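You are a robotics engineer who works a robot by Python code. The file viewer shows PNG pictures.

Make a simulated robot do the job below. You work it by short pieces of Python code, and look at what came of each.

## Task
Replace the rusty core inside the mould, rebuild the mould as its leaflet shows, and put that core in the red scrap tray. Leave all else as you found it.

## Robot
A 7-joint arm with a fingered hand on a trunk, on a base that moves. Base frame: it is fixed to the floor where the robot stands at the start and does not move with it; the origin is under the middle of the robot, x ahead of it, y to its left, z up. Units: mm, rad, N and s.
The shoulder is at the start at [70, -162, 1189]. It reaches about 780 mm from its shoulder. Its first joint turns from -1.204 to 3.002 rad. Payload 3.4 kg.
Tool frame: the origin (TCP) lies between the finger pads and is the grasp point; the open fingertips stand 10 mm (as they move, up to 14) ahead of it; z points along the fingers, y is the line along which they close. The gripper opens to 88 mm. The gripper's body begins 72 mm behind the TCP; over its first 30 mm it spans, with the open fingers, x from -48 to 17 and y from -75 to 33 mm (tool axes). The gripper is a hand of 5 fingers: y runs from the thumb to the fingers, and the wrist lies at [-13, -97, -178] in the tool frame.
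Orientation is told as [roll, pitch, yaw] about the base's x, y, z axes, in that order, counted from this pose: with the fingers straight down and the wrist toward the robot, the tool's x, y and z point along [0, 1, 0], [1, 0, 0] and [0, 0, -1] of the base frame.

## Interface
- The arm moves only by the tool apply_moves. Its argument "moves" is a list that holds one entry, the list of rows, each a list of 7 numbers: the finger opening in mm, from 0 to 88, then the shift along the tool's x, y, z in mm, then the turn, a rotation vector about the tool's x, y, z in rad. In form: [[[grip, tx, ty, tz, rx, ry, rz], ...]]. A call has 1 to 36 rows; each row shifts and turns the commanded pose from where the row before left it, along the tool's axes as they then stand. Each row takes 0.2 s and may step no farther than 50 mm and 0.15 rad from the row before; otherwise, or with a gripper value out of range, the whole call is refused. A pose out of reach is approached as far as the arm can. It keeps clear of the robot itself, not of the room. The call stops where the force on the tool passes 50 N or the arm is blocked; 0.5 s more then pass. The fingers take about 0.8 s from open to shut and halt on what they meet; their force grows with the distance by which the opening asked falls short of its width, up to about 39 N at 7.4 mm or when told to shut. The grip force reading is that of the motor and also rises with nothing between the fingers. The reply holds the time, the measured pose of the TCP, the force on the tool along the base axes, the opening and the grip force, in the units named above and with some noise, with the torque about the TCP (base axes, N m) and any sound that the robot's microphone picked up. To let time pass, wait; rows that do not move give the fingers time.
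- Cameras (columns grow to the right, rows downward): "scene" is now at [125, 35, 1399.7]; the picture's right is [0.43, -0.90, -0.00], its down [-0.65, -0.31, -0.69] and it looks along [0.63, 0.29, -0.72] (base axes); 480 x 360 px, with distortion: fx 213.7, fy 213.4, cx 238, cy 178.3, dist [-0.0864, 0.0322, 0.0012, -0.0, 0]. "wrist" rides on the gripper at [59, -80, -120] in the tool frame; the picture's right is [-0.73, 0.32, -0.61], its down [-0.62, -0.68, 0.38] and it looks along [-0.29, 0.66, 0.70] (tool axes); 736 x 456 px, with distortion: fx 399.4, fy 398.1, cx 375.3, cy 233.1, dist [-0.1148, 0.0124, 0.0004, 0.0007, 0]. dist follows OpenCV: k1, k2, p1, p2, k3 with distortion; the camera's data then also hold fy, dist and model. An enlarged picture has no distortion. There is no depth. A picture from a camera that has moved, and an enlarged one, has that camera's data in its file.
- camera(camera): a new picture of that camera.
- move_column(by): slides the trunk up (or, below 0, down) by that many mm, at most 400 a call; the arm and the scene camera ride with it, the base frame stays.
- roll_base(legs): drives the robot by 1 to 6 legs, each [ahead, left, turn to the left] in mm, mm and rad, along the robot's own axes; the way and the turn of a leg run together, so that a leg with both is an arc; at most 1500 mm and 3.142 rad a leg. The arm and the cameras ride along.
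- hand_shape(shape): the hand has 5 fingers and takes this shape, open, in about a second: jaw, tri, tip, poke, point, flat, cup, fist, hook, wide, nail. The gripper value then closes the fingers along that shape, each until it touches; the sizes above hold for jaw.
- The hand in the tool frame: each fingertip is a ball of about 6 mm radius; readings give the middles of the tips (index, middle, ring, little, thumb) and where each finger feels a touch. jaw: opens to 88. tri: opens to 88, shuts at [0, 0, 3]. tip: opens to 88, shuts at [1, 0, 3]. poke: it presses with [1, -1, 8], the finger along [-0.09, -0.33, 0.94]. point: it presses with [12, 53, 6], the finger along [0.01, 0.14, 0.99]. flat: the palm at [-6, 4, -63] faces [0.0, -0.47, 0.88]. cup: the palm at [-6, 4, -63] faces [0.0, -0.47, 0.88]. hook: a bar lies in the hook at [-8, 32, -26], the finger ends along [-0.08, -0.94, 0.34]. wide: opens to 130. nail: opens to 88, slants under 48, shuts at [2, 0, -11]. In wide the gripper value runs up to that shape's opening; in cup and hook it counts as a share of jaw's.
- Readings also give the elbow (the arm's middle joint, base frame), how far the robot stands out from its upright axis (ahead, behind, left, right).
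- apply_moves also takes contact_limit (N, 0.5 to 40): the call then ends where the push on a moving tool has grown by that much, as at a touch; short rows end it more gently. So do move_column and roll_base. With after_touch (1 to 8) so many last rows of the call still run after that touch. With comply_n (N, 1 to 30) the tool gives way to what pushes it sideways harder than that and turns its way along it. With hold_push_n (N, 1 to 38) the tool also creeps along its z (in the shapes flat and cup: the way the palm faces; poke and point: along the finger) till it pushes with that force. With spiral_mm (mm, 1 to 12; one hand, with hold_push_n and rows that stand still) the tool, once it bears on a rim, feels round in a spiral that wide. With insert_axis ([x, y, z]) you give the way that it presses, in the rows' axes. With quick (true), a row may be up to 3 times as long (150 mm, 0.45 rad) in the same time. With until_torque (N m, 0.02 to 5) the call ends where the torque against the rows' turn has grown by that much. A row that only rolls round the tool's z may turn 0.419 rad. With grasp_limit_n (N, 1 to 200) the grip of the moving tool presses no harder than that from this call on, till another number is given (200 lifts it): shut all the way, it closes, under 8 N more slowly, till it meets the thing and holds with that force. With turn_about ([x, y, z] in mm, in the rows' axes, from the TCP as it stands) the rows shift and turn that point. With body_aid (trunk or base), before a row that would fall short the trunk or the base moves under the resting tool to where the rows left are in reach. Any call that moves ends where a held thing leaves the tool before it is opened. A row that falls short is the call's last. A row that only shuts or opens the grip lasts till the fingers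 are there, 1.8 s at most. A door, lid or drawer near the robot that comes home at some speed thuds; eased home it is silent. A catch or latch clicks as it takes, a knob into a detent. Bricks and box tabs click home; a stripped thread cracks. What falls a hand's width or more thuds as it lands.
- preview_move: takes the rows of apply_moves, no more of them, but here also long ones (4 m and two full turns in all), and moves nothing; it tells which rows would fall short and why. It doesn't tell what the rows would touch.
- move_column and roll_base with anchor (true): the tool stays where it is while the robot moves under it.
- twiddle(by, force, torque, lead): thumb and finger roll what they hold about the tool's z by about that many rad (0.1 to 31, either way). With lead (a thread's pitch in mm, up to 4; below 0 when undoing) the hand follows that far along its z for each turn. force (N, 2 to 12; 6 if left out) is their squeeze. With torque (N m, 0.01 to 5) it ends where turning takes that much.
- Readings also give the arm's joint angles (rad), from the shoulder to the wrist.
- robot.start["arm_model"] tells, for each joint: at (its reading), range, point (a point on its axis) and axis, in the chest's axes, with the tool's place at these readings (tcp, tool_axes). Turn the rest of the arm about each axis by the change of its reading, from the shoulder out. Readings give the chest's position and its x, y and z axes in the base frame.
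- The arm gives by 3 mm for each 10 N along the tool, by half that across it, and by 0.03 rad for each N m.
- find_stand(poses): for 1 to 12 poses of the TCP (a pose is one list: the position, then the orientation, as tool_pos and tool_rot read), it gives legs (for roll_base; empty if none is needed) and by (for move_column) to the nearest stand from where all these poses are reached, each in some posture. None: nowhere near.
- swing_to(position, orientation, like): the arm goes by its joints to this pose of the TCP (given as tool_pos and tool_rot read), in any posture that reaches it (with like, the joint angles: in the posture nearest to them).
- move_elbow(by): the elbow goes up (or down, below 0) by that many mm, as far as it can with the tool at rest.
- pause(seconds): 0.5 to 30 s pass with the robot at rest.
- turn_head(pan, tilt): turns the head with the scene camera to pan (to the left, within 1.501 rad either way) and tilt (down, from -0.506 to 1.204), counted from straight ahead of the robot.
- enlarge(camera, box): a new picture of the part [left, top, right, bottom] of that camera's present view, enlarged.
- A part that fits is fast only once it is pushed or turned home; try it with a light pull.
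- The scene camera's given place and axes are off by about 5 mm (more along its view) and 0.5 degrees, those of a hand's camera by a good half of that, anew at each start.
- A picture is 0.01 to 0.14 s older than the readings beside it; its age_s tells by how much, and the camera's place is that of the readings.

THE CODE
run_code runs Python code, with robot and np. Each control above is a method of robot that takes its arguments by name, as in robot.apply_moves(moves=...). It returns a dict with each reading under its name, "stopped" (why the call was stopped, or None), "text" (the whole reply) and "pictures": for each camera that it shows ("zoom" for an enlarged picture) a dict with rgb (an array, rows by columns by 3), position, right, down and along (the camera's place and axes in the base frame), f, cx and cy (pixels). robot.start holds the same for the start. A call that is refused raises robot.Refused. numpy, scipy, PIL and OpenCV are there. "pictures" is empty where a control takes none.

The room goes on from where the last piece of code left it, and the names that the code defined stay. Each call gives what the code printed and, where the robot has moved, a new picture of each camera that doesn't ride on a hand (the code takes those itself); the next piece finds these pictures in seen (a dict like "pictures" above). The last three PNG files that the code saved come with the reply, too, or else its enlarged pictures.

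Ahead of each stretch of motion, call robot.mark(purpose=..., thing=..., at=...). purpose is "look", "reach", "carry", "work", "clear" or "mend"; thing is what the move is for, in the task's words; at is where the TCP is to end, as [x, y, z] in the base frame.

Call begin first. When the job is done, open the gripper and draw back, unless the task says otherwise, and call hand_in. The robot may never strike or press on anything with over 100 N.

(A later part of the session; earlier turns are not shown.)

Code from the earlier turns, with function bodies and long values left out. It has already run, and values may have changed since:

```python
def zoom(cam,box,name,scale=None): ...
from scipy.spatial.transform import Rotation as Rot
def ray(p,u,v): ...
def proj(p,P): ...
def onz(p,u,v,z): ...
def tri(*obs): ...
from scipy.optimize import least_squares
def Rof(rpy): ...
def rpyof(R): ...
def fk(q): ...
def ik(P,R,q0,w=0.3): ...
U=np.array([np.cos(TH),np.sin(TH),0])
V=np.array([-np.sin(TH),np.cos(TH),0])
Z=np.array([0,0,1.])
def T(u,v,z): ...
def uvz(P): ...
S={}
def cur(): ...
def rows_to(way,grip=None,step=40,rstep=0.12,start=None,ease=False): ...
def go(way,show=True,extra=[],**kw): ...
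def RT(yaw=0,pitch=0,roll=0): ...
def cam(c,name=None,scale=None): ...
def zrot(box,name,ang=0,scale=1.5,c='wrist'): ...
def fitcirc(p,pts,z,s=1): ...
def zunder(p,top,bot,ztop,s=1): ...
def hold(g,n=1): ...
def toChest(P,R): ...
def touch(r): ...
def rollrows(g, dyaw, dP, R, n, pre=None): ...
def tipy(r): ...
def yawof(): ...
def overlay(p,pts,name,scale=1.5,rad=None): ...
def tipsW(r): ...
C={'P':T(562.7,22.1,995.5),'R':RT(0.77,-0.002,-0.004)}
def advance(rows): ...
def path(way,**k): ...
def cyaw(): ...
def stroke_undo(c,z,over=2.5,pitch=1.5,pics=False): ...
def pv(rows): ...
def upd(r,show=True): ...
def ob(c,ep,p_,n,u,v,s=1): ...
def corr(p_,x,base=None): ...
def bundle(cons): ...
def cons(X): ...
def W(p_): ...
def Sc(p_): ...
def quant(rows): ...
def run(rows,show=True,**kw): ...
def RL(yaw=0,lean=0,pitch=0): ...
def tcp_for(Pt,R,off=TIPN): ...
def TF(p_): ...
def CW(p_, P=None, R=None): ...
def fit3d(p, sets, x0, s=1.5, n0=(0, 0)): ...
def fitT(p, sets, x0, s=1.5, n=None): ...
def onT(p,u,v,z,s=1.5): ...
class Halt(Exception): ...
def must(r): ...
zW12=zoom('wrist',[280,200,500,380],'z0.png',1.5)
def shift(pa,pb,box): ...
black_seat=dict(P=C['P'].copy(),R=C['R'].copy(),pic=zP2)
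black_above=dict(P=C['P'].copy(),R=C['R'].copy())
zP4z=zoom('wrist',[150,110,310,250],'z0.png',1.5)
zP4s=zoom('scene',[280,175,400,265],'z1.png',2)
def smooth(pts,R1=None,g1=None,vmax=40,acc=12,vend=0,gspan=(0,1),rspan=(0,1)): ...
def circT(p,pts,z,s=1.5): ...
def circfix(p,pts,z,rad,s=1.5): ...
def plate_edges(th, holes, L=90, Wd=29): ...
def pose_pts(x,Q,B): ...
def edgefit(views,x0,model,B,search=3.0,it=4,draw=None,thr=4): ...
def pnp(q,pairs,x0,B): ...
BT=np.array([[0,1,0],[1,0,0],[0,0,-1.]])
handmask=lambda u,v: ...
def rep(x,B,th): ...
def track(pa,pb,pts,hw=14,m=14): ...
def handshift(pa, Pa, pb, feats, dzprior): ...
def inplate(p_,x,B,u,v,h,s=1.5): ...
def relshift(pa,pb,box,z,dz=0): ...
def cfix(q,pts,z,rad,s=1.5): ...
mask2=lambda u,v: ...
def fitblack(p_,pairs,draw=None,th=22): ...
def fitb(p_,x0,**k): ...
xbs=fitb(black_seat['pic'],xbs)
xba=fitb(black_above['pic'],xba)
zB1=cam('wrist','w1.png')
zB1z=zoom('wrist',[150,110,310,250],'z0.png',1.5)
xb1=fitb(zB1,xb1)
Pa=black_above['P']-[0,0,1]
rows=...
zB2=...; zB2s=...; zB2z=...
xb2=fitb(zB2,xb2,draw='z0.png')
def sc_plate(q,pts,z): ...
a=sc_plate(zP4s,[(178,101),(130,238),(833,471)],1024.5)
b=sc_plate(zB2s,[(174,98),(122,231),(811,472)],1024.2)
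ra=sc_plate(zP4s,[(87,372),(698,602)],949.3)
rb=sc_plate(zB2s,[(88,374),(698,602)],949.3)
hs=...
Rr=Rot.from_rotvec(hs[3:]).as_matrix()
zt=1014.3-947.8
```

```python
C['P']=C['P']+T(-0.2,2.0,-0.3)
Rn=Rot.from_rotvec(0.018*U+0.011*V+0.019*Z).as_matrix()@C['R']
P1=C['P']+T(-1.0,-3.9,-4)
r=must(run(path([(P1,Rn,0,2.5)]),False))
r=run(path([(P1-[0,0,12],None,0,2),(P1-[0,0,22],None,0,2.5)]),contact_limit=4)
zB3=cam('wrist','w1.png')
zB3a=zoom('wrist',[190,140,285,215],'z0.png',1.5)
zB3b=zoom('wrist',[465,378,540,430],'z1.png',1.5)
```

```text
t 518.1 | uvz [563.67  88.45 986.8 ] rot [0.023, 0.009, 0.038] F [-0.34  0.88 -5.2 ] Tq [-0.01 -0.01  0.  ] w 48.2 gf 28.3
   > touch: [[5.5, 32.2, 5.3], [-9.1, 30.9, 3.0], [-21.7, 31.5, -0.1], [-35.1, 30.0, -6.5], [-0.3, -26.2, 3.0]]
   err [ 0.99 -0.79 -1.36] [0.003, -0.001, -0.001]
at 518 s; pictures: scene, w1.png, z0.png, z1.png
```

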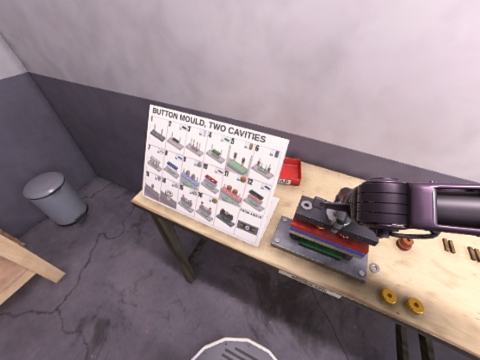

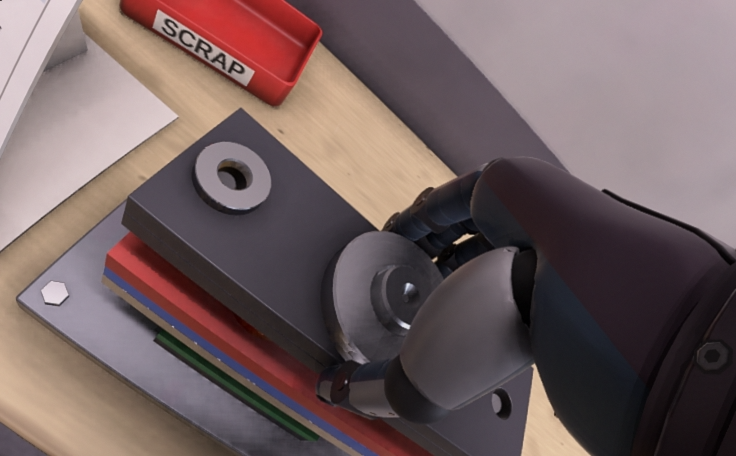

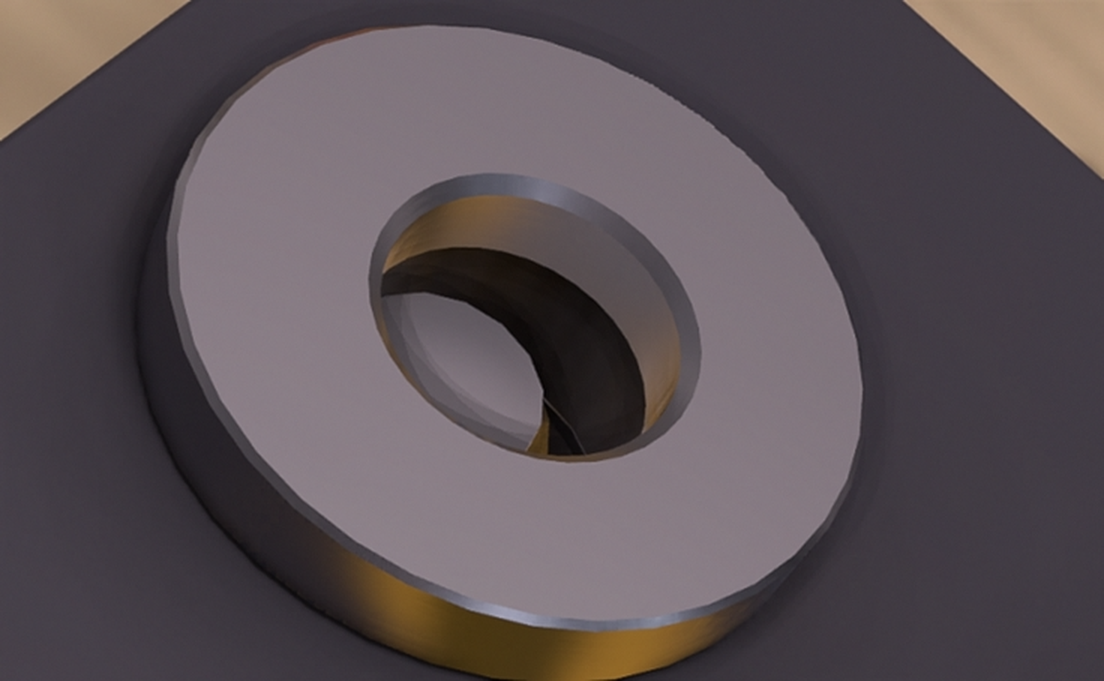

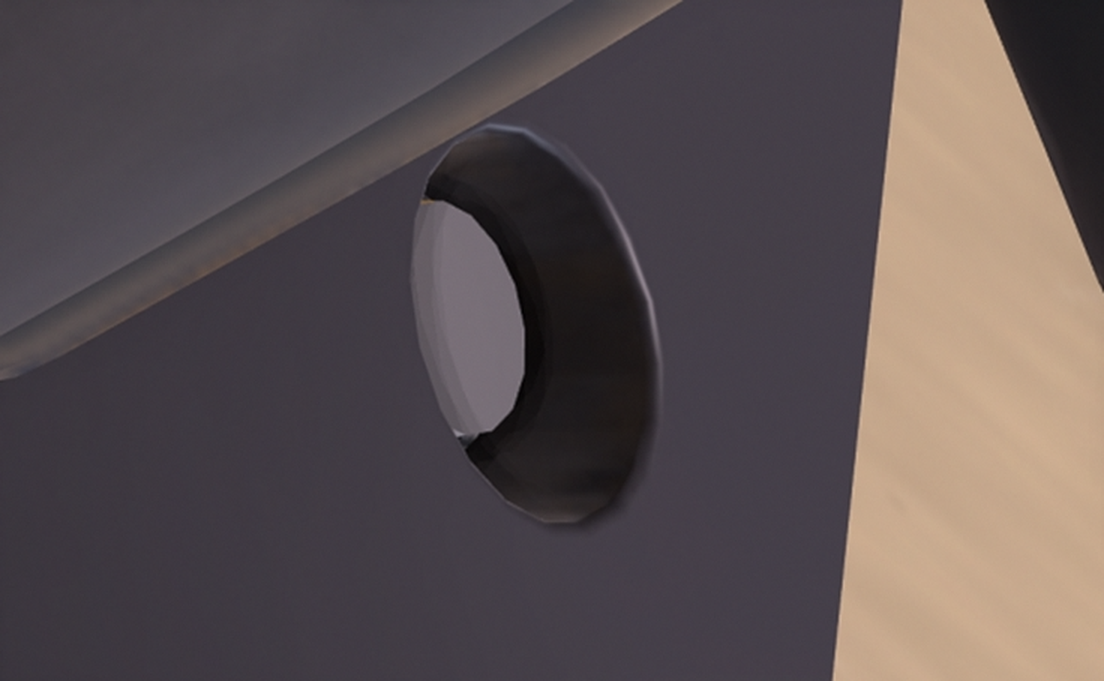

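```python
xb3=fitb(zB3,xb2)
def cplate(p_,x,pts,h,rad):
    Q=np.array([inplate(p_,x,BT,u,v,h)[:2] for u,v in pts]);r_=least_squares(lambda c:np.linalg.norm(Q-c,axis=1)-rad,Q.mean(0)+[-2,0]);return r_.x,round(float(np.std(r_.fun)),2)
print('washer',cplate(zB3a,xb3,[(500,173),(420,195),(375,255),(375,320),(430,405),(520,455),(600,460),(670,430),(700,360),(670,270),(590,195)],4,5.9))
print('holeR',cplate(zB3b,xb3,[(495,124),(445,150),(413,240),(425,350),(465,450),(540,520),(610,510),(655,430),(655,310),(600,190),(550,140)],0,6.7))
for h in (-1.5,-2.5,-3.5):
    print(h,'studL',cplate(zB3a,xb3,[(395,295),(430,292),(465,301),(500,323),(528,355),(543,392),(541,425),(527,447)],h,4.0),'studR',cplate(zB3b,xb3,[(436,199),(468,212),(497,245),(517,290),(525,335),(524,380),(512,410),(492,431)],h,4.0))
```

```text
[-1.7   2.82 -5.99] 0.1 127 ([array([69.57,  6.34, 16.2 ]), array([-74.2 ,  -0.58,  11.8 ])], [-0.0307, -0.0036, -0.048])
washer (array([-0.24, 72.12]), 0.08)
holeR (array([  0.25, -72.61]), 0.1)
-1.5 studL (array([-1.6, 73.6]), 0.04) studR (array([ -0.93, -69.98]), 0.02)
-2.5 studL (array([-0.85, 73.74]), 0.04) studR (array([ -0.2 , -71.08]), 0.02)
-3.5 studL (array([-0.11, 73.88]), 0.04) studR (array([  0.53, -72.18]), 0.03)
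at 518 s; pictures: none, as the robot has not moved
```

```python
P1=C['P']+T(-0.6,1.5,0)
Rn=Rot.from_rotvec(0.005*U).as_matrix()@C['R']
r=must(run(path([(P1,Rn,0,2)]),False))
r=run(path([(P1-[0,0,12],None,0,1.5),(P1-[0,0,32],None,0,2)]),contact_limit=7)
zB4=cam('wrist','w1.png')
zB4s=zoom('scene',[280,185,400,275],'z1.png',2)
```

```text
t 520.9 | uvz [562.79  89.73 979.8 ] rot [0.02, 0.01, 0.04] F [-1.42  2.2  -6.6 ] Tq [0.03 0.   0.11] w 47.7 gf 28.2
   > touch: [[4.5, 31.9, 4.9], [-10.4, 31.2, 4.1], [-21.7, 30.4, 0.4], [-36.3, 30.2, -7.3], [-1.1, -26.5, 2.5]]
   > stopped in row 9: the force on the tool changed by as much as was asked; the commanded pose now lies on the row's line, as far along as the tool got
   C [562.14  90.73 979.84]
at 521 s; pictures: scene, w1.png, z1.png
```

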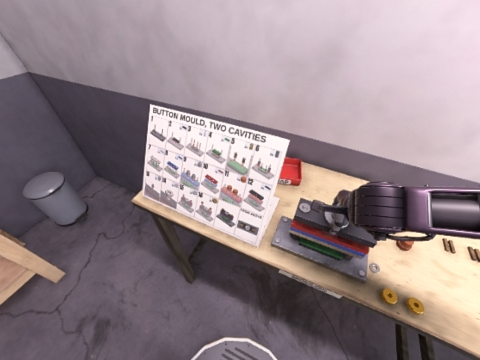

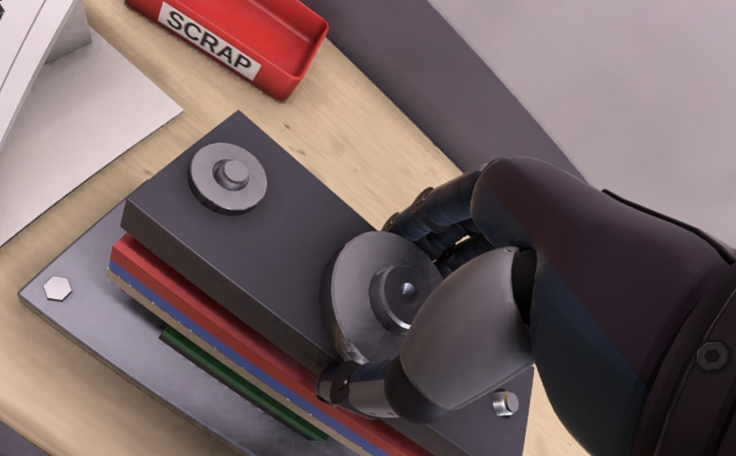

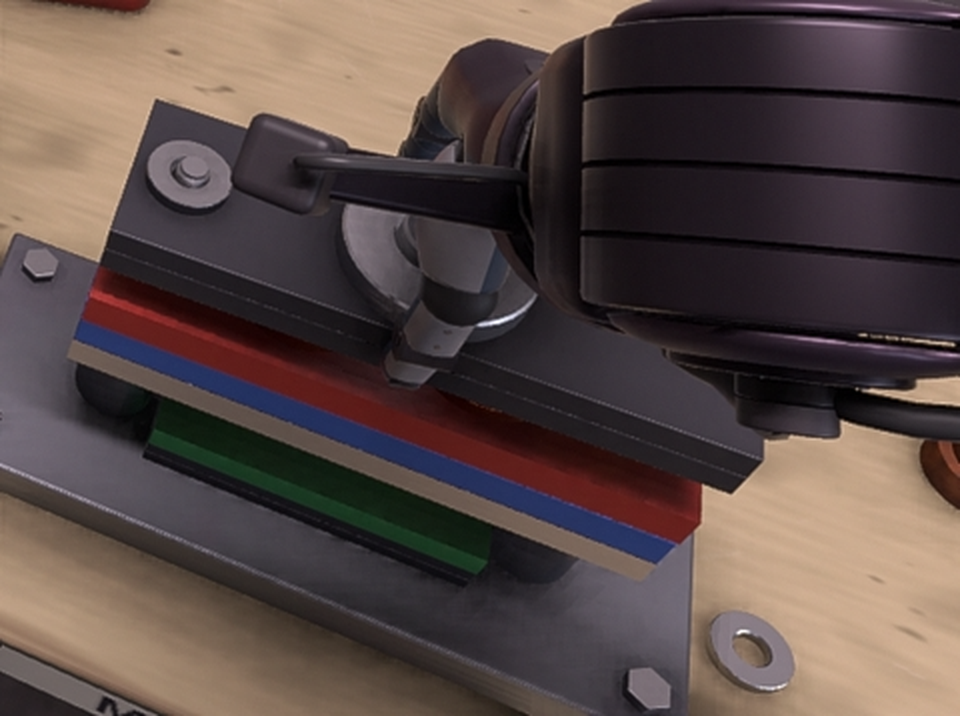

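```python
zB4a=zoom('wrist',[185,140,280,215],'z0.png',1.5)
zB4b=zoom('wrist',[465,378,540,430],'z1.png',1.5)
xb4=fitb(zB4,xb3)
r=upd(robot.pause(seconds=0.6));print(uvz(r['mean force']))
```

```text
[-1.41  2.72 -5.68] 0.11 120 ([array([69.57,  6.01, 17.43]), array([-74.14,  -0.6 ,  11.17])], [-0.0435, -0.0005, -0.0459])
t 521.5 | uvz [562.44  89.5  979.6 ] rot [0.02, 0.01, 0.04] F [-0.24  4.12 -5.4 ] Tq [0.   0.   0.08] w 47.7 gf 28.2
   > mean force: [-1.66, 3.22, -6.29]
   > touch: [[4.8, 32.0, 5.4], [-9.6, 31.3, 4.1], [-21.9, 29.3, -0.3], -, [-0.6, -26.7, 2.8]]
[-1.03  3.47 -6.29]
at 521 s; pictures: scene, z0.png, z1.png
```

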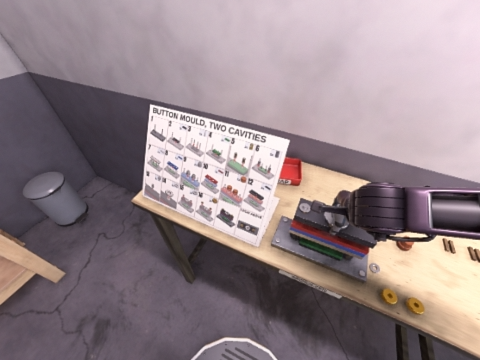

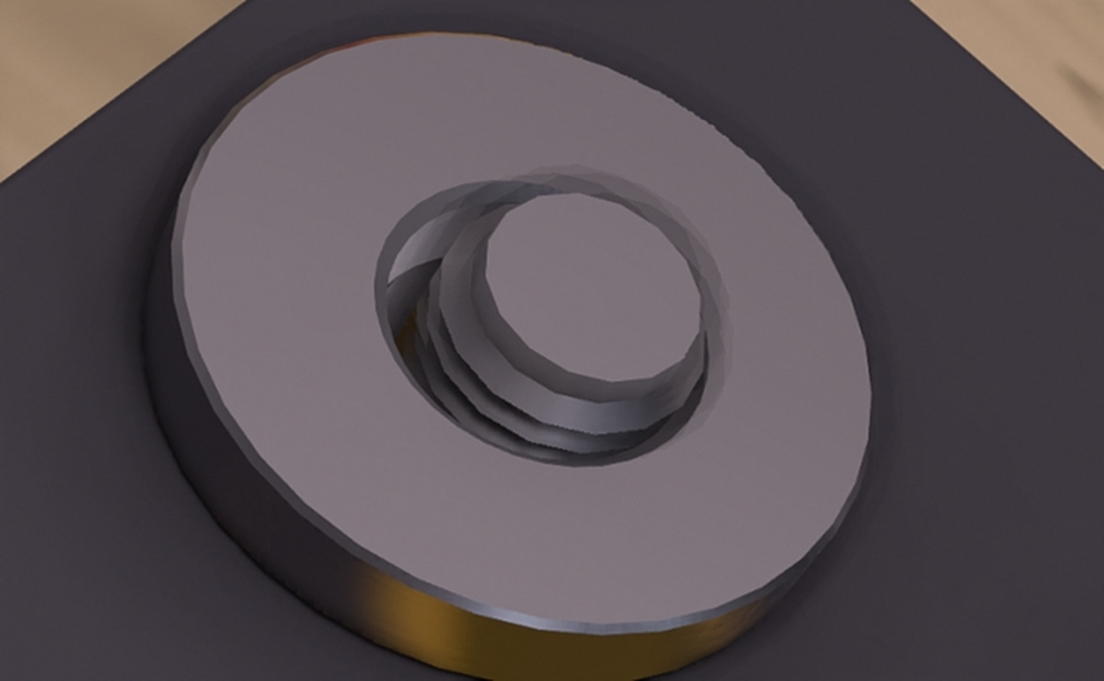

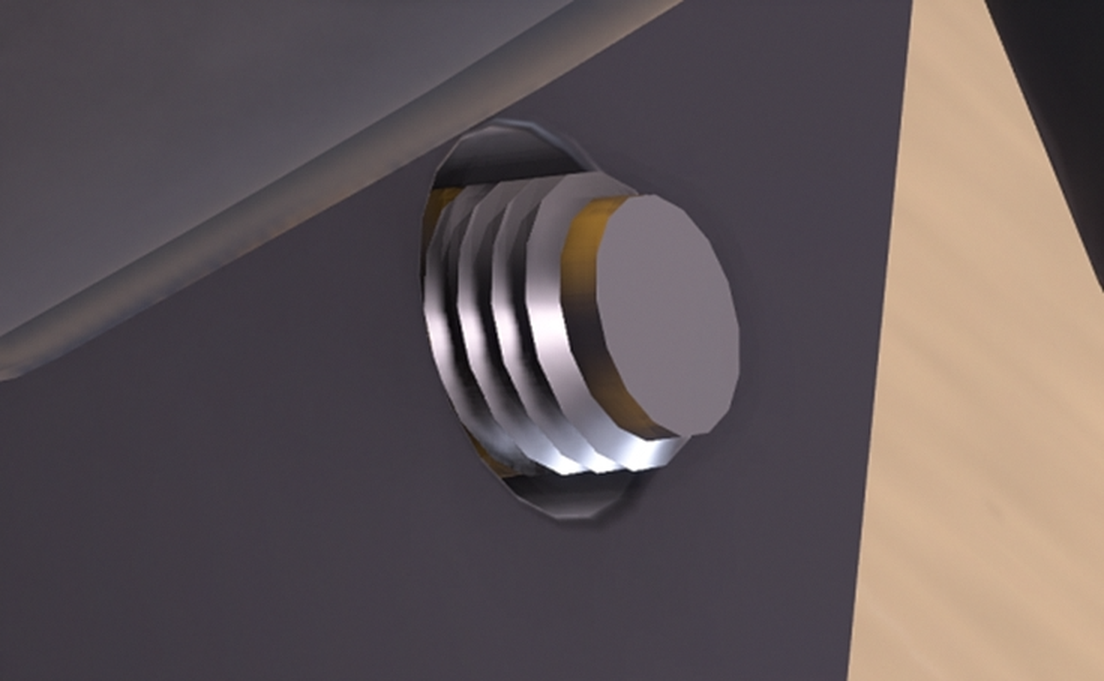

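```python
P1=C['P']+T(-0.3,0.9,-0.3)
Rn=Rot.from_rotvec(0.014*U+0.006*Z).as_matrix()@C['R']
r=must(run(path([(P1,Rn,0,2)])+hold(0,2)))
r=run(path([(P1-[0,0,23],None,0,2)]),contact_limit=9)
zB5=cam('wrist','w1.png')
zB5s=zoom('scene',[280,185,400,275],'z1.png',2)
```

```text
t 522.1 | uvz [562.79  89.73 979.9 ] rot [0.037, 0.011, 0.046] F [-1.1   1.73 -6.2 ] Tq [-0.    0.05  0.08] w 47.7 gf 28.1
   > mean force: [-1.37, 1.85, -6.06]
   > touch: [[5.2, 32.1, 5.5], [-10.2, 30.7, 4.0], [-22.3, 29.3, 0.2], [-35.6, 30.0, -7.3], [-0.4, -26.9, 3.0]]
   err [ 0.99 -1.89  0.33] [-0.003, 0.0, 0.001]
t 525.3 | uvz [562.6   91.91 963.4 ] rot [0.038, -0.001, 0.044] F [-1.41  0.06 -3.  ] Tq [-0.02 -0.04  0.04] w 48.1 gf 28.2
   > touch: [[4.5, 31.4, 4.9], [-8.4, 30.5, 4.7], [-23.0, 30.0, -0.3], -, [0.7, -26.1, 3.0]]
   > stopped in row 12: the force on the tool changed by as much as was asked; the commanded pose now lies on the row's line, as far along as the tool got
   C [561.84  91.63 963.4 ]
at 525 s; pictures: scene, w1.png, z1.png
```

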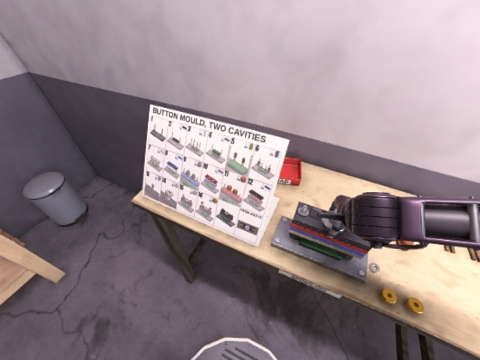

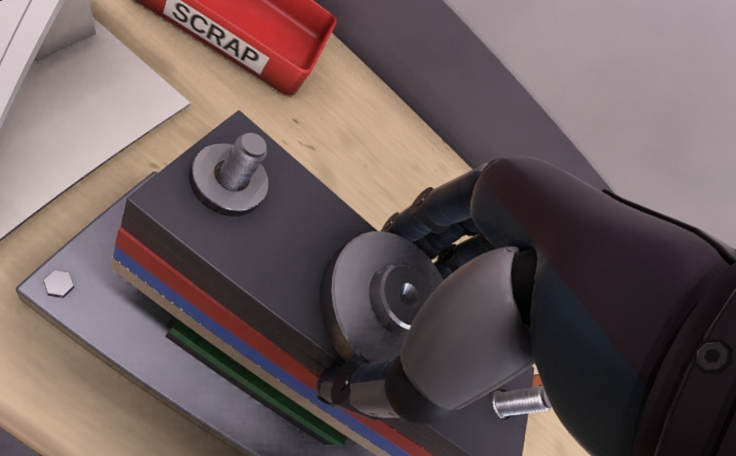

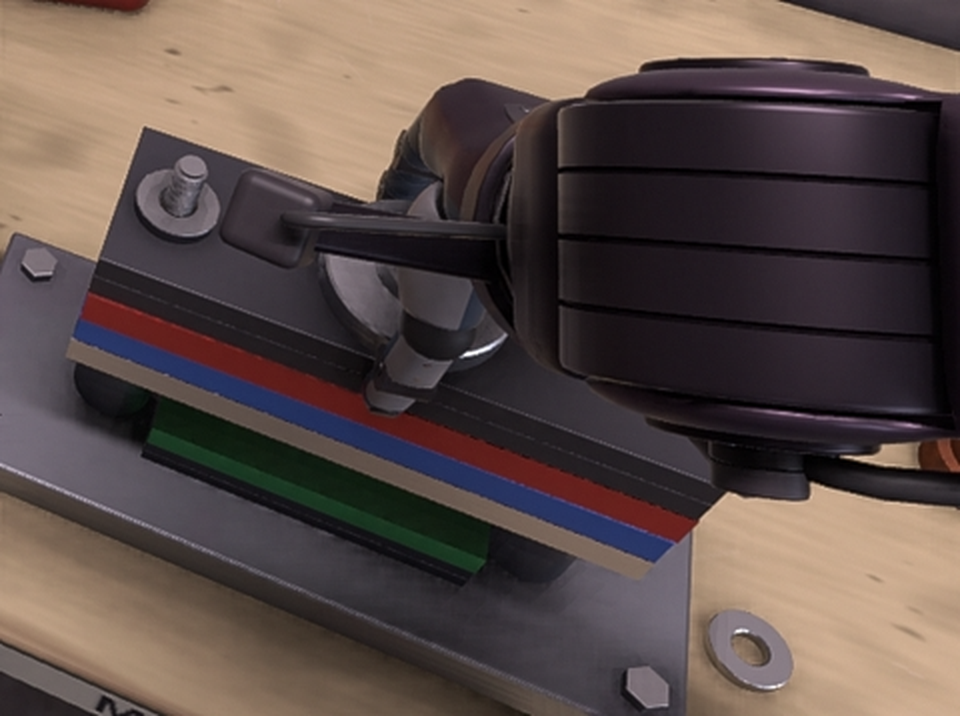

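```python
C['P']=C['P']+T(0.7,-0.5,0)
robot.mark(purpose='work',thing='black top plate of the mould',at=(C['P']-[0,0,3]).tolist())
r=must(run(path([(C['P']-[0,0,3.2],None,0,1.6)])+hold(0,2)))
robot.mark(purpose='clear',thing='black top plate of the mould',at=T(563,0,1025).tolist())
r=must(run([[58,0,0,-1,0,0,0],[76,0,0,0,0,0,0]],False))
r=must(run(smooth([C['P']+[0,0,35],T(563,75,1020),T(566,-20,1026)],RT(0),vmax=35,acc=12,rspan=(0.3,1))))
r=upd(robot.hand_shape(shape='nail'),False);S['gcmd']=88
zQ0s=zoom('scene',[280,190,390,285],'z2.png',2)
ref=circT(zW12,[(470,262),(420,282),(392,330),(392,390),(420,460),(470,505),(520,514),(570,490),(597,435),(520,275)],-9.2);print(ref)
```

```text
t 526.1 | uvz [562.77  91.77 962.5 ] rot [0.036, 0.0, 0.045] F [ 1.76 -1.45  5.  ] Tq [-0.05 -0.11  0.04] w 48.1 gf 27.9
   > mean force: [1.92, -0.08, 3.83]
   > touch: [[5.1, 31.8, 5.5], [-8.8, 30.4, 3.3], [-23.3, 31.3, -0.1], [-35.5, 29.6, -6.0], [-0.2, -25.8, 3.0]]
   err [0.27 0.62 2.3 ] [-0.001, -0.01, 0.0]
t 532.1 | uvz [ 567.36  -19.52 1025.1 ] rot [0.002, 0.001, 0.001] F [-0.39 -0.44  0.3 ] Tq [ 0.   -0.03  0.  ] w 76.8 gf 0.1
   err [ 1.38  0.47 -0.88] [0.001, 0.001, 0.001]
(array([ 3.21, -0.35]), np.float64(25.85))
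at 533 s; pictures: scene, z2.png
```

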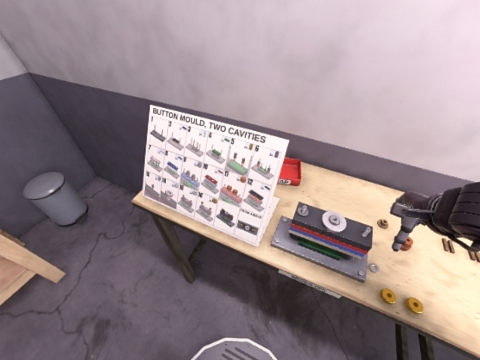

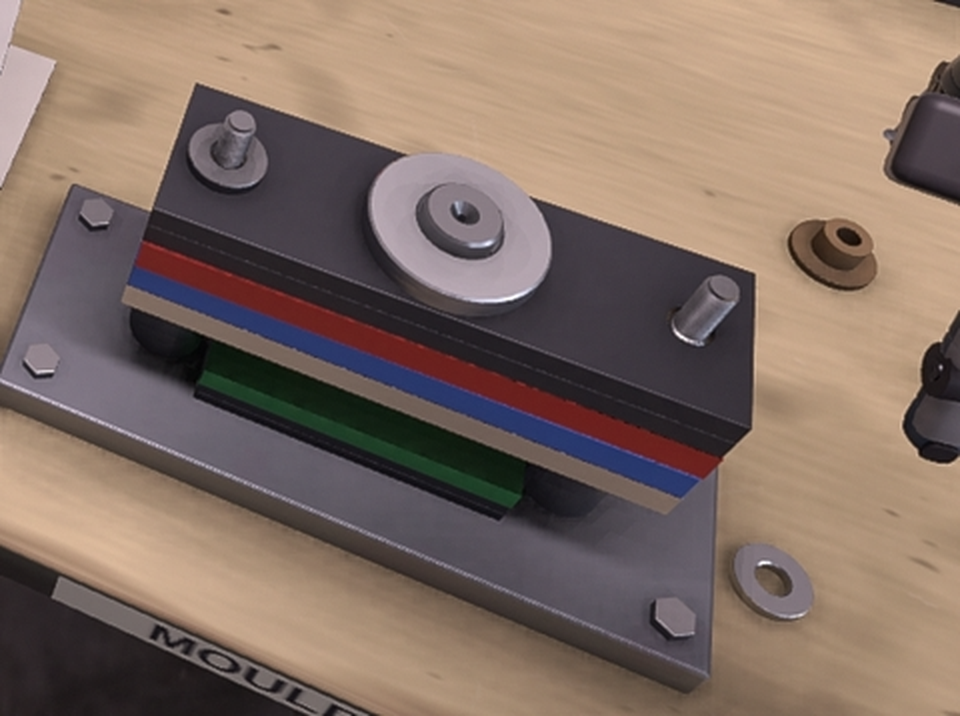

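```python
C['P']=C['P']+T(1.0,0.3,-0.5)
robot.mark(purpose='reach',thing='right washer of the mould',at=T(568,-62,837).tolist())
rows=smooth([T(568,-58,1000),T(568,-62,920),T(568,-62,860),T(568,-62,843)],RT(0),36,vmax=40,acc=10,gspan=(0,0.6))
if pv(rows):
    r=must(run(rows+hold(36)));print(r['fingertips'],r['joint angles'])
    zQ1=zoom('wrist',[280,200,500,380],'z0.png',1.5)
```

```text
every row is in reach
t 535.3 | uvz [567.78 -61.43 841.7 ] rot [0.002, 0.001, 0.001] F [ 0.03  1.22 -0.5 ] Tq [-0.02 -0.03  0.  ] w 35.9 gf 0.1
   err [-0.22  0.58 -1.26] [0.001, 0.001, 0.001]
[[1.5, 24.1, -10.0], [-7.6, -3.2, -39.4], [-20.7, -5.7, -47.4], [-30.6, -7.3, -52.2], [0.2, -23.7, -11.5]] [1.489, 1.019, -2.105, 2.08, -2.686, 0.948, -1.555]
at 535 s; pictures: scene, z0.png
```

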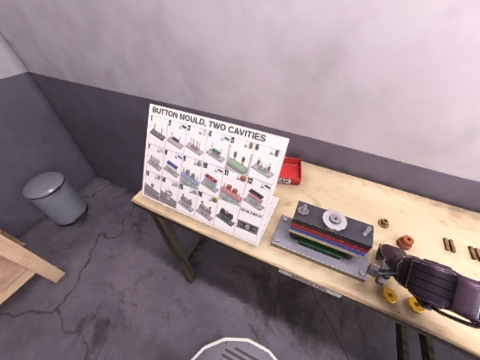

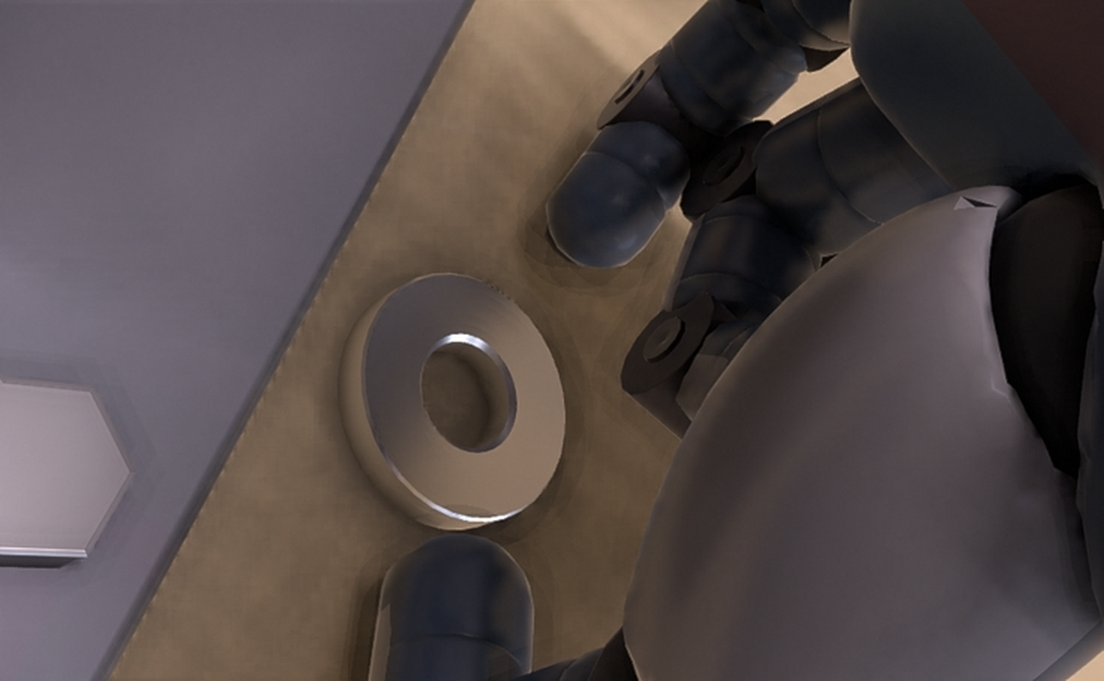

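```python
wq=[(445,273),(395,293),(366,345),(366,405),(395,470),(440,510),(490,518),(540,492),(565,435),(555,370),(500,292)]
for z in (-3,-4,-5): print(z,circT(zQ1,wq,z))
c=circT(zQ1,wq,-3.8)[0]
P1=C['P']+C['R']@np.array([c[0]-1.8,c[1]+0.3,2.0])
r=must(run(path([(P1,None,36,3)]),False))
r=run(path([(P1-[0,0,8],None,36,1.5)]),contact_limit=2.5)
zQ2=zoom('wrist',[280,200,500,380],'z0.png',1.5)
```

```text
-3 (array([2.78, 0.9 ]), np.float64(25.75))
-4 (array([3.28, 0.22]), np.float64(25.53))
-5 (array([ 3.78, -0.46]), np.float64(25.32))
t 537.6 | uvz [568.45 -61.66 836.7 ] rot [0.001, 0.002, 0.003] F [0.23 0.16 0.7 ] Tq [ 0.03 -0.01 -0.02] w 35.9 gf 0.0
   > touch: [[3.2, 22.0, -4.1], -, -, -, -]
   > stopped in row 6: the force on the tool changed by as much as was asked; the commanded pose now lies on the row's line, as far along as the tool got
   C [568.7  -60.6  836.71]
at 538 s; pictures: scene, z0.png
```

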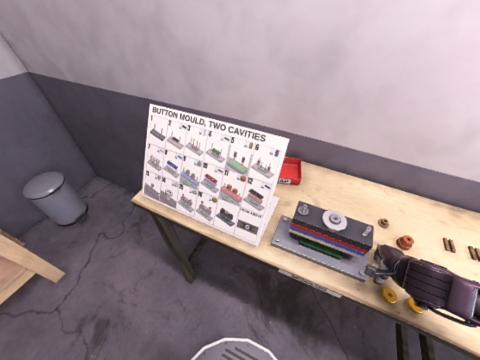

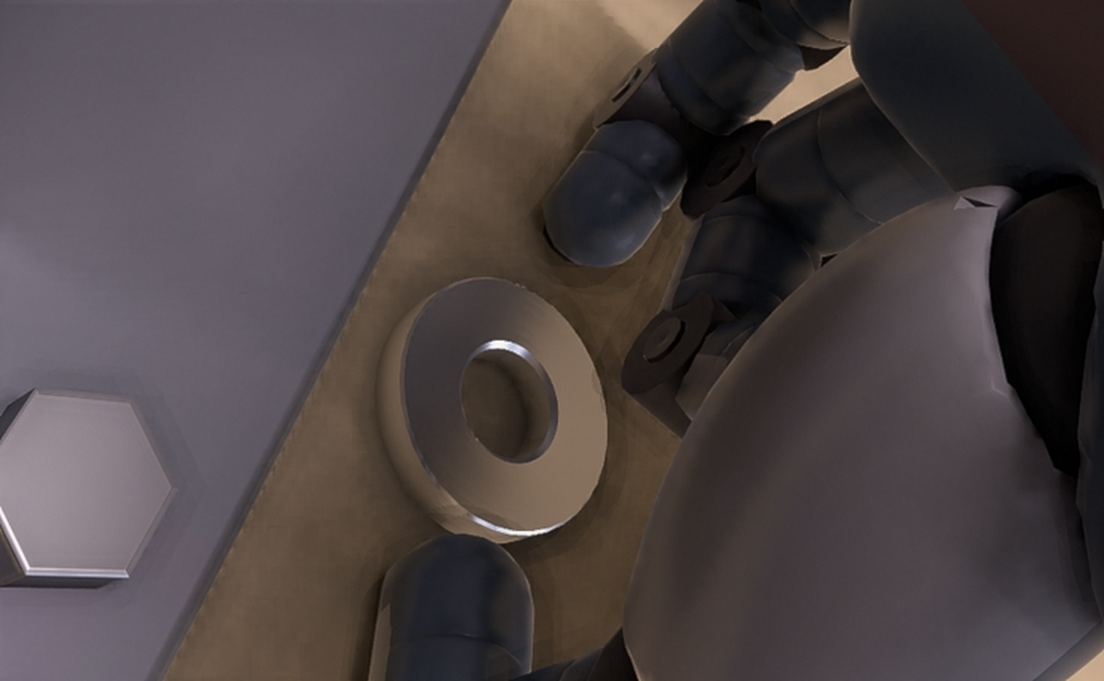

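```python
wq2=[(485,277),(435,297),(405,350),(405,410),(435,480),(480,522),(530,531),(582,502),(607,445),(597,380),(540,297)]
c=circT(zQ2,wq2,-8.7);print(c)
d=np.array([c[0][0]-1.8,0,0]);print(d)
if abs(d[0])>0.5: r=run(path([(C['P']+C['R']@d,None,36)]),False)
r=run(hold(36,3),hold_push_n=3)
r=run(hold(0,3),hold_push_n=3,grasp_limit_n=5);print(r['fingertips'])
zQ3=zoom('wrist',[310,220,470,340],'z0.png',1.5)
C['P'][2]=r['tool_pos'][2]-0.8
robot.mark(purpose='carry',thing='right washer of the mould',at=T(564.3,15.5,967).tolist())
r=run(path([(C['P']+[0,0,8],None,0,8)])+hold(0,2));print(r['fingertips'])
zQ4=zoom('wrist',[310,220,470,340],'z1.png',1.5)
```

```text
(array([ 1.12, -0.74]), np.float64(25.76))
[-0.68  0.    0.  ]
t 538.9 | uvz [569.6  -61.47 836.1 ] rot [0.002, -0.001, 0.0] F [0.65 0.18 2.4 ] Tq [ 0.01 -0.06 -0.02] w 35.7 gf 0.1
   > mean force: [0.54, 0.17, 1.96]
   > touch: [[4.0, 22.2, -3.3], -, -, -, -]
   err [ 0.9  -0.17 -0.6 ] [0.002, -0.0, 0.0]
t 541.1 | uvz [567.84 -62.15 835.5 ] rot [0.001, 0.001, 0.003] F [-0.58 -0.91  3.2 ] Tq [0.   0.01 0.03] w 20.8 gf 5.3
   > mean force: [0.19, -0.89, 3.23]
   > touch: [[2.8, 11.8, -7.2], -, -, -, [2.3, -12.7, -9.5]]
   err [-0.86 -0.85 -1.2 ] [0.0, 0.001, 0.003]
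[[1.4, 15.8, -10.8], [-7.2, -1.7, -47.6], [-21.0, -5.2, -52.4], [-31.0, -5.8, -57.4], [1.5, -17.4, -12.1]]
t 542.0 | uvz [567.69 -61.92 842.8 ] rot [0.003, 0.004, -0.002] F [-0.21 -0.57 -0.8 ] Tq [-0.06  0.01  0.  ] w 20.5 gf 3.4
   > mean force: [-0.02, 0.34, -0.13]
   > touch: [[3.4, 12.1, -4.9], -, -, -, [3.9, -12.6, -5.5]]
   err [-1.02 -0.62  0.1 ] [0.002, 0.005, -0.002]
[[1.8, 15.1, -10.6], [-6.3, -3.2, -45.6], [-21.0, -4.9, -51.1], [-30.4, -6.1, -57.0], [1.5, -17.4, -12.1]]
at 542 s; pictures: scene, z0.png, z1.png
```

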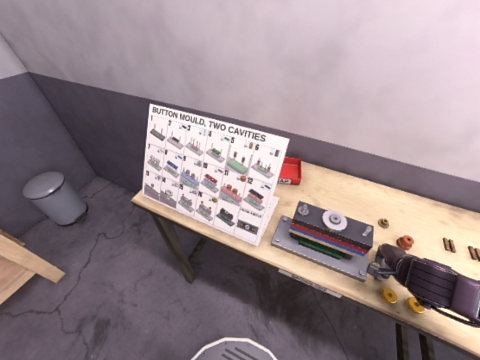

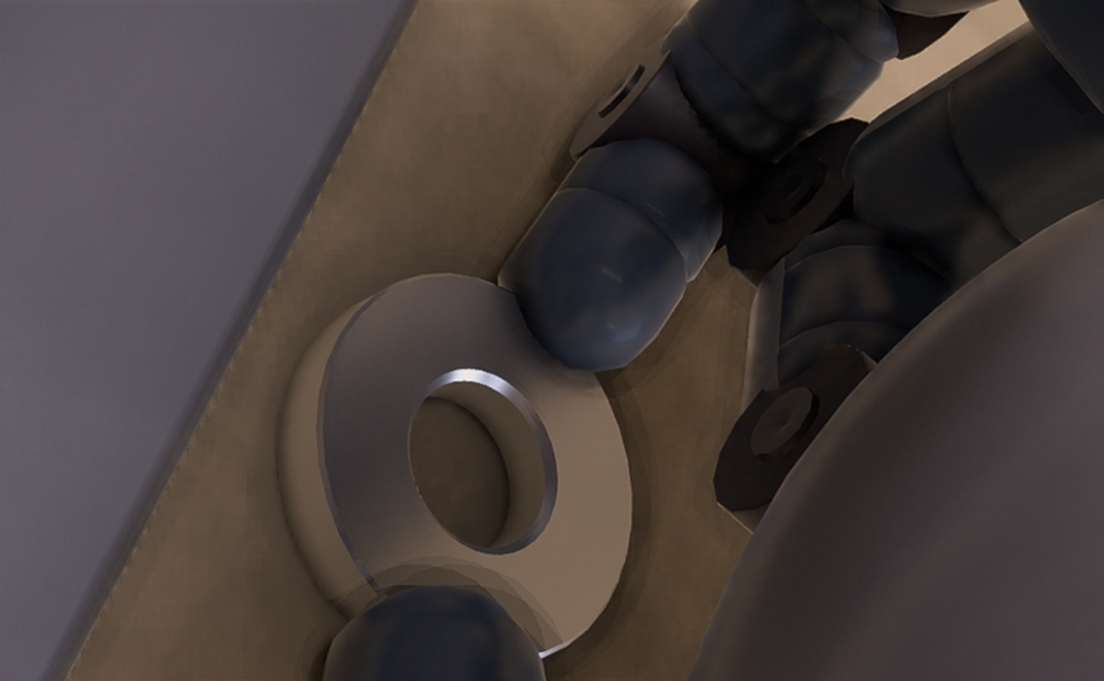

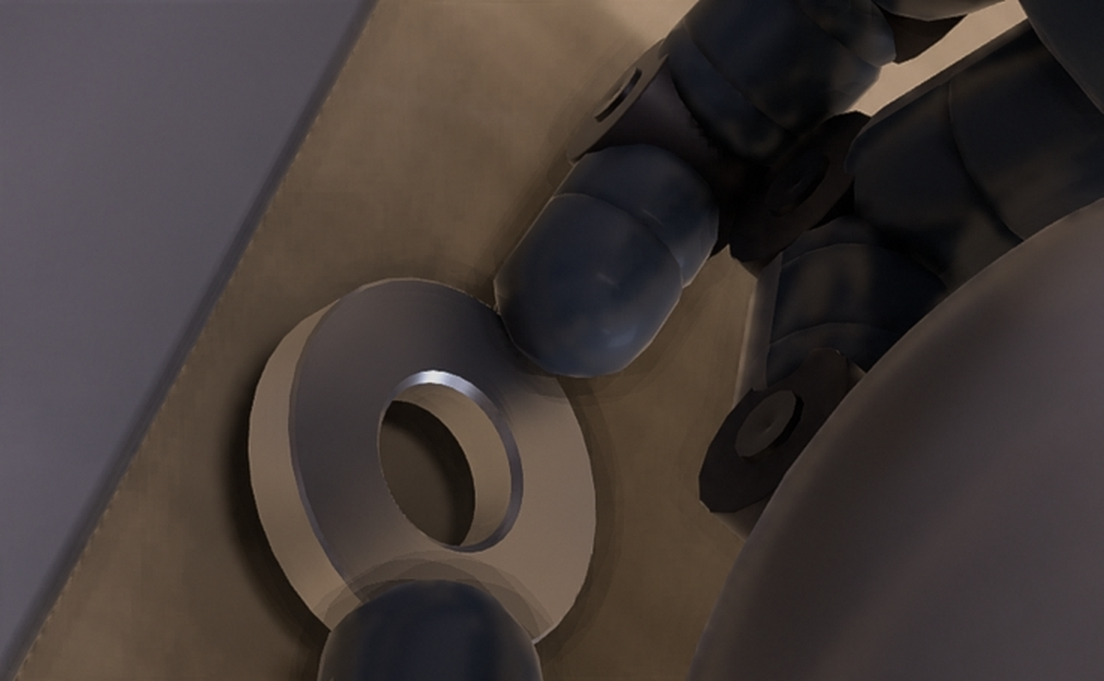

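```python
r=upd(robot.pause(seconds=3));print(r['fingertips'])
zQ5=zoom('wrist',[310,220,470,340],'z0.png',1.5)
print('bore',shift(zQ4,zQ5,(370,360,535,560)),'finger',shift(zQ4,zQ5,(560,40,700,200)),'thumb',shift(zQ4,zQ5,(310,575,550,670)))
```

```text
t 545.0 | uvz [567.59 -61.9  842.7 ] rot [0.0, 0.002, 0.002] F [ 0.56  0.81 -0.8 ] Tq [ 0.03 -0.02  0.01] w 19.3 gf 2.6
   > mean force: [-0.09, 0.0, -0.05]
   > touch: [[2.0, 12.5, -5.0], -, -, -, [3.2, -12.7, -6.4]]
[[1.8, 15.1, -10.6], [-7.0, -3.0, -45.2], [-21.6, -4.7, -51.3], [-30.3, -5.8, -56.5], [2.3, -17.5, -10.3]]
bore (-3.75, 7.5, 0.97) finger (-3.375, 4.5, 1.0) thumb (-1.125, 8.25, 0.95)
at 545 s; pictures: scene, z0.png
```

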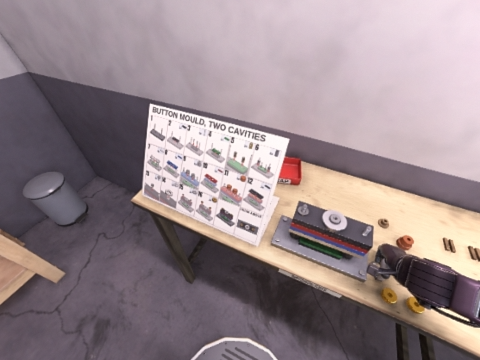

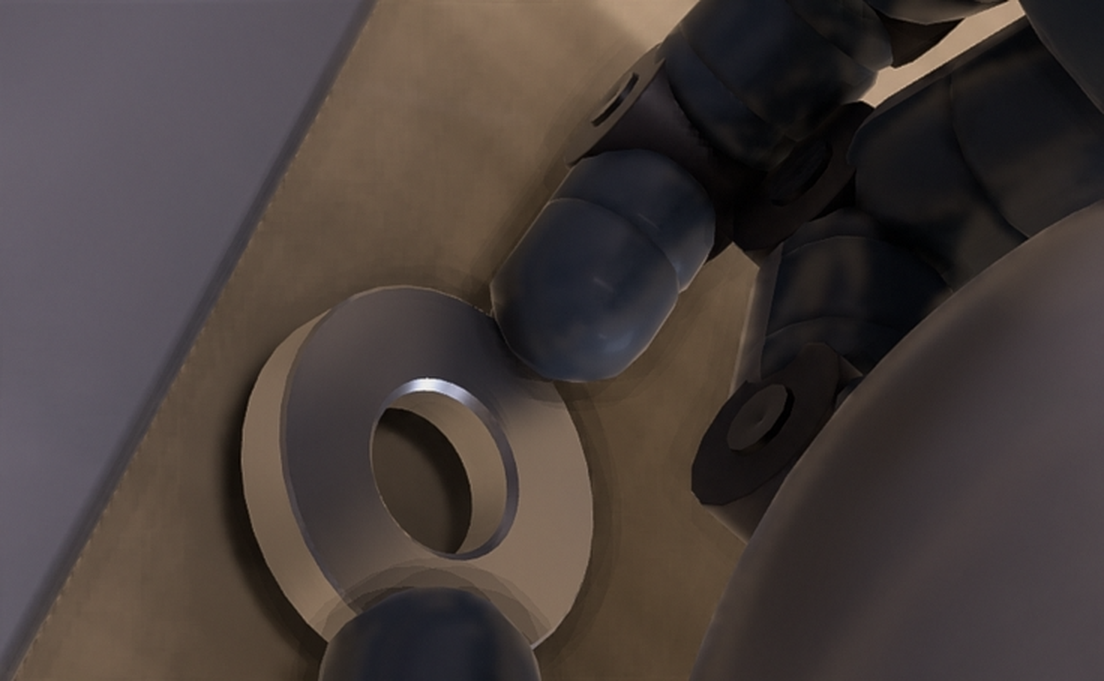

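```python
wq5=[(400,287),(340,305),(297,365),(285,435),(300,525),(345,600),(545,640),(585,575),(594,510),(580,435),(555,380),(480,310)]
iq5=[(430,379),(385,400),(370,455),(390,520),(450,558),(500,545),(519,490),(500,420),(465,388)]
xq,e=fitT(zQ5,[(wq5,12.6,0),(iq5,5.85,0)],(3,0,-7));print(xq,e)
C['P']=C['P']+T(-0.8,-0.6,0)
Pa=T(564.4+0.6,17.3-3.8,994)
rows=smooth([T(568,-60,900),T(567,-52,975),T(566,-20,1001),Pa+T(0,-6,3),Pa],vmax=32,acc=7)
print(len(rows))
if pv(rows):
    r=must(run(rows));print(r['fingertips'])
    zQ6=zoom('wrist',[290,220,470,370],'z0.png',1.5)
    zQ6s=zoom('scene',[345,205,395,243],'z1.png',2)
```

```text
[ 5.29 -2.08 -9.92  0.01  0.02] 0.193
11
every row is in reach
t 547.7 | uvz [565.38  12.51 993.2 ] rot [0.001, 0.001, -0.002] F [0.52 0.61 0.1 ] Tq [0.03 0.05 0.  ] w 19.2 gf 3.1
   > touch: [[2.2, 11.2, -4.1], -, -, -, [3.3, -13.1, -5.9]]
   err [ 0.38 -1.02 -0.84] [0.0, 0.001, -0.002]
[[1.8, 15.1, -10.6], [-7.0, -3.0, -45.2], [-21.6, -4.7, -51.3], [-30.3, -5.8, -56.5], [1.9, -17.0, -12.0]]
at 548 s; pictures: scene, z0.png, z1.png
```

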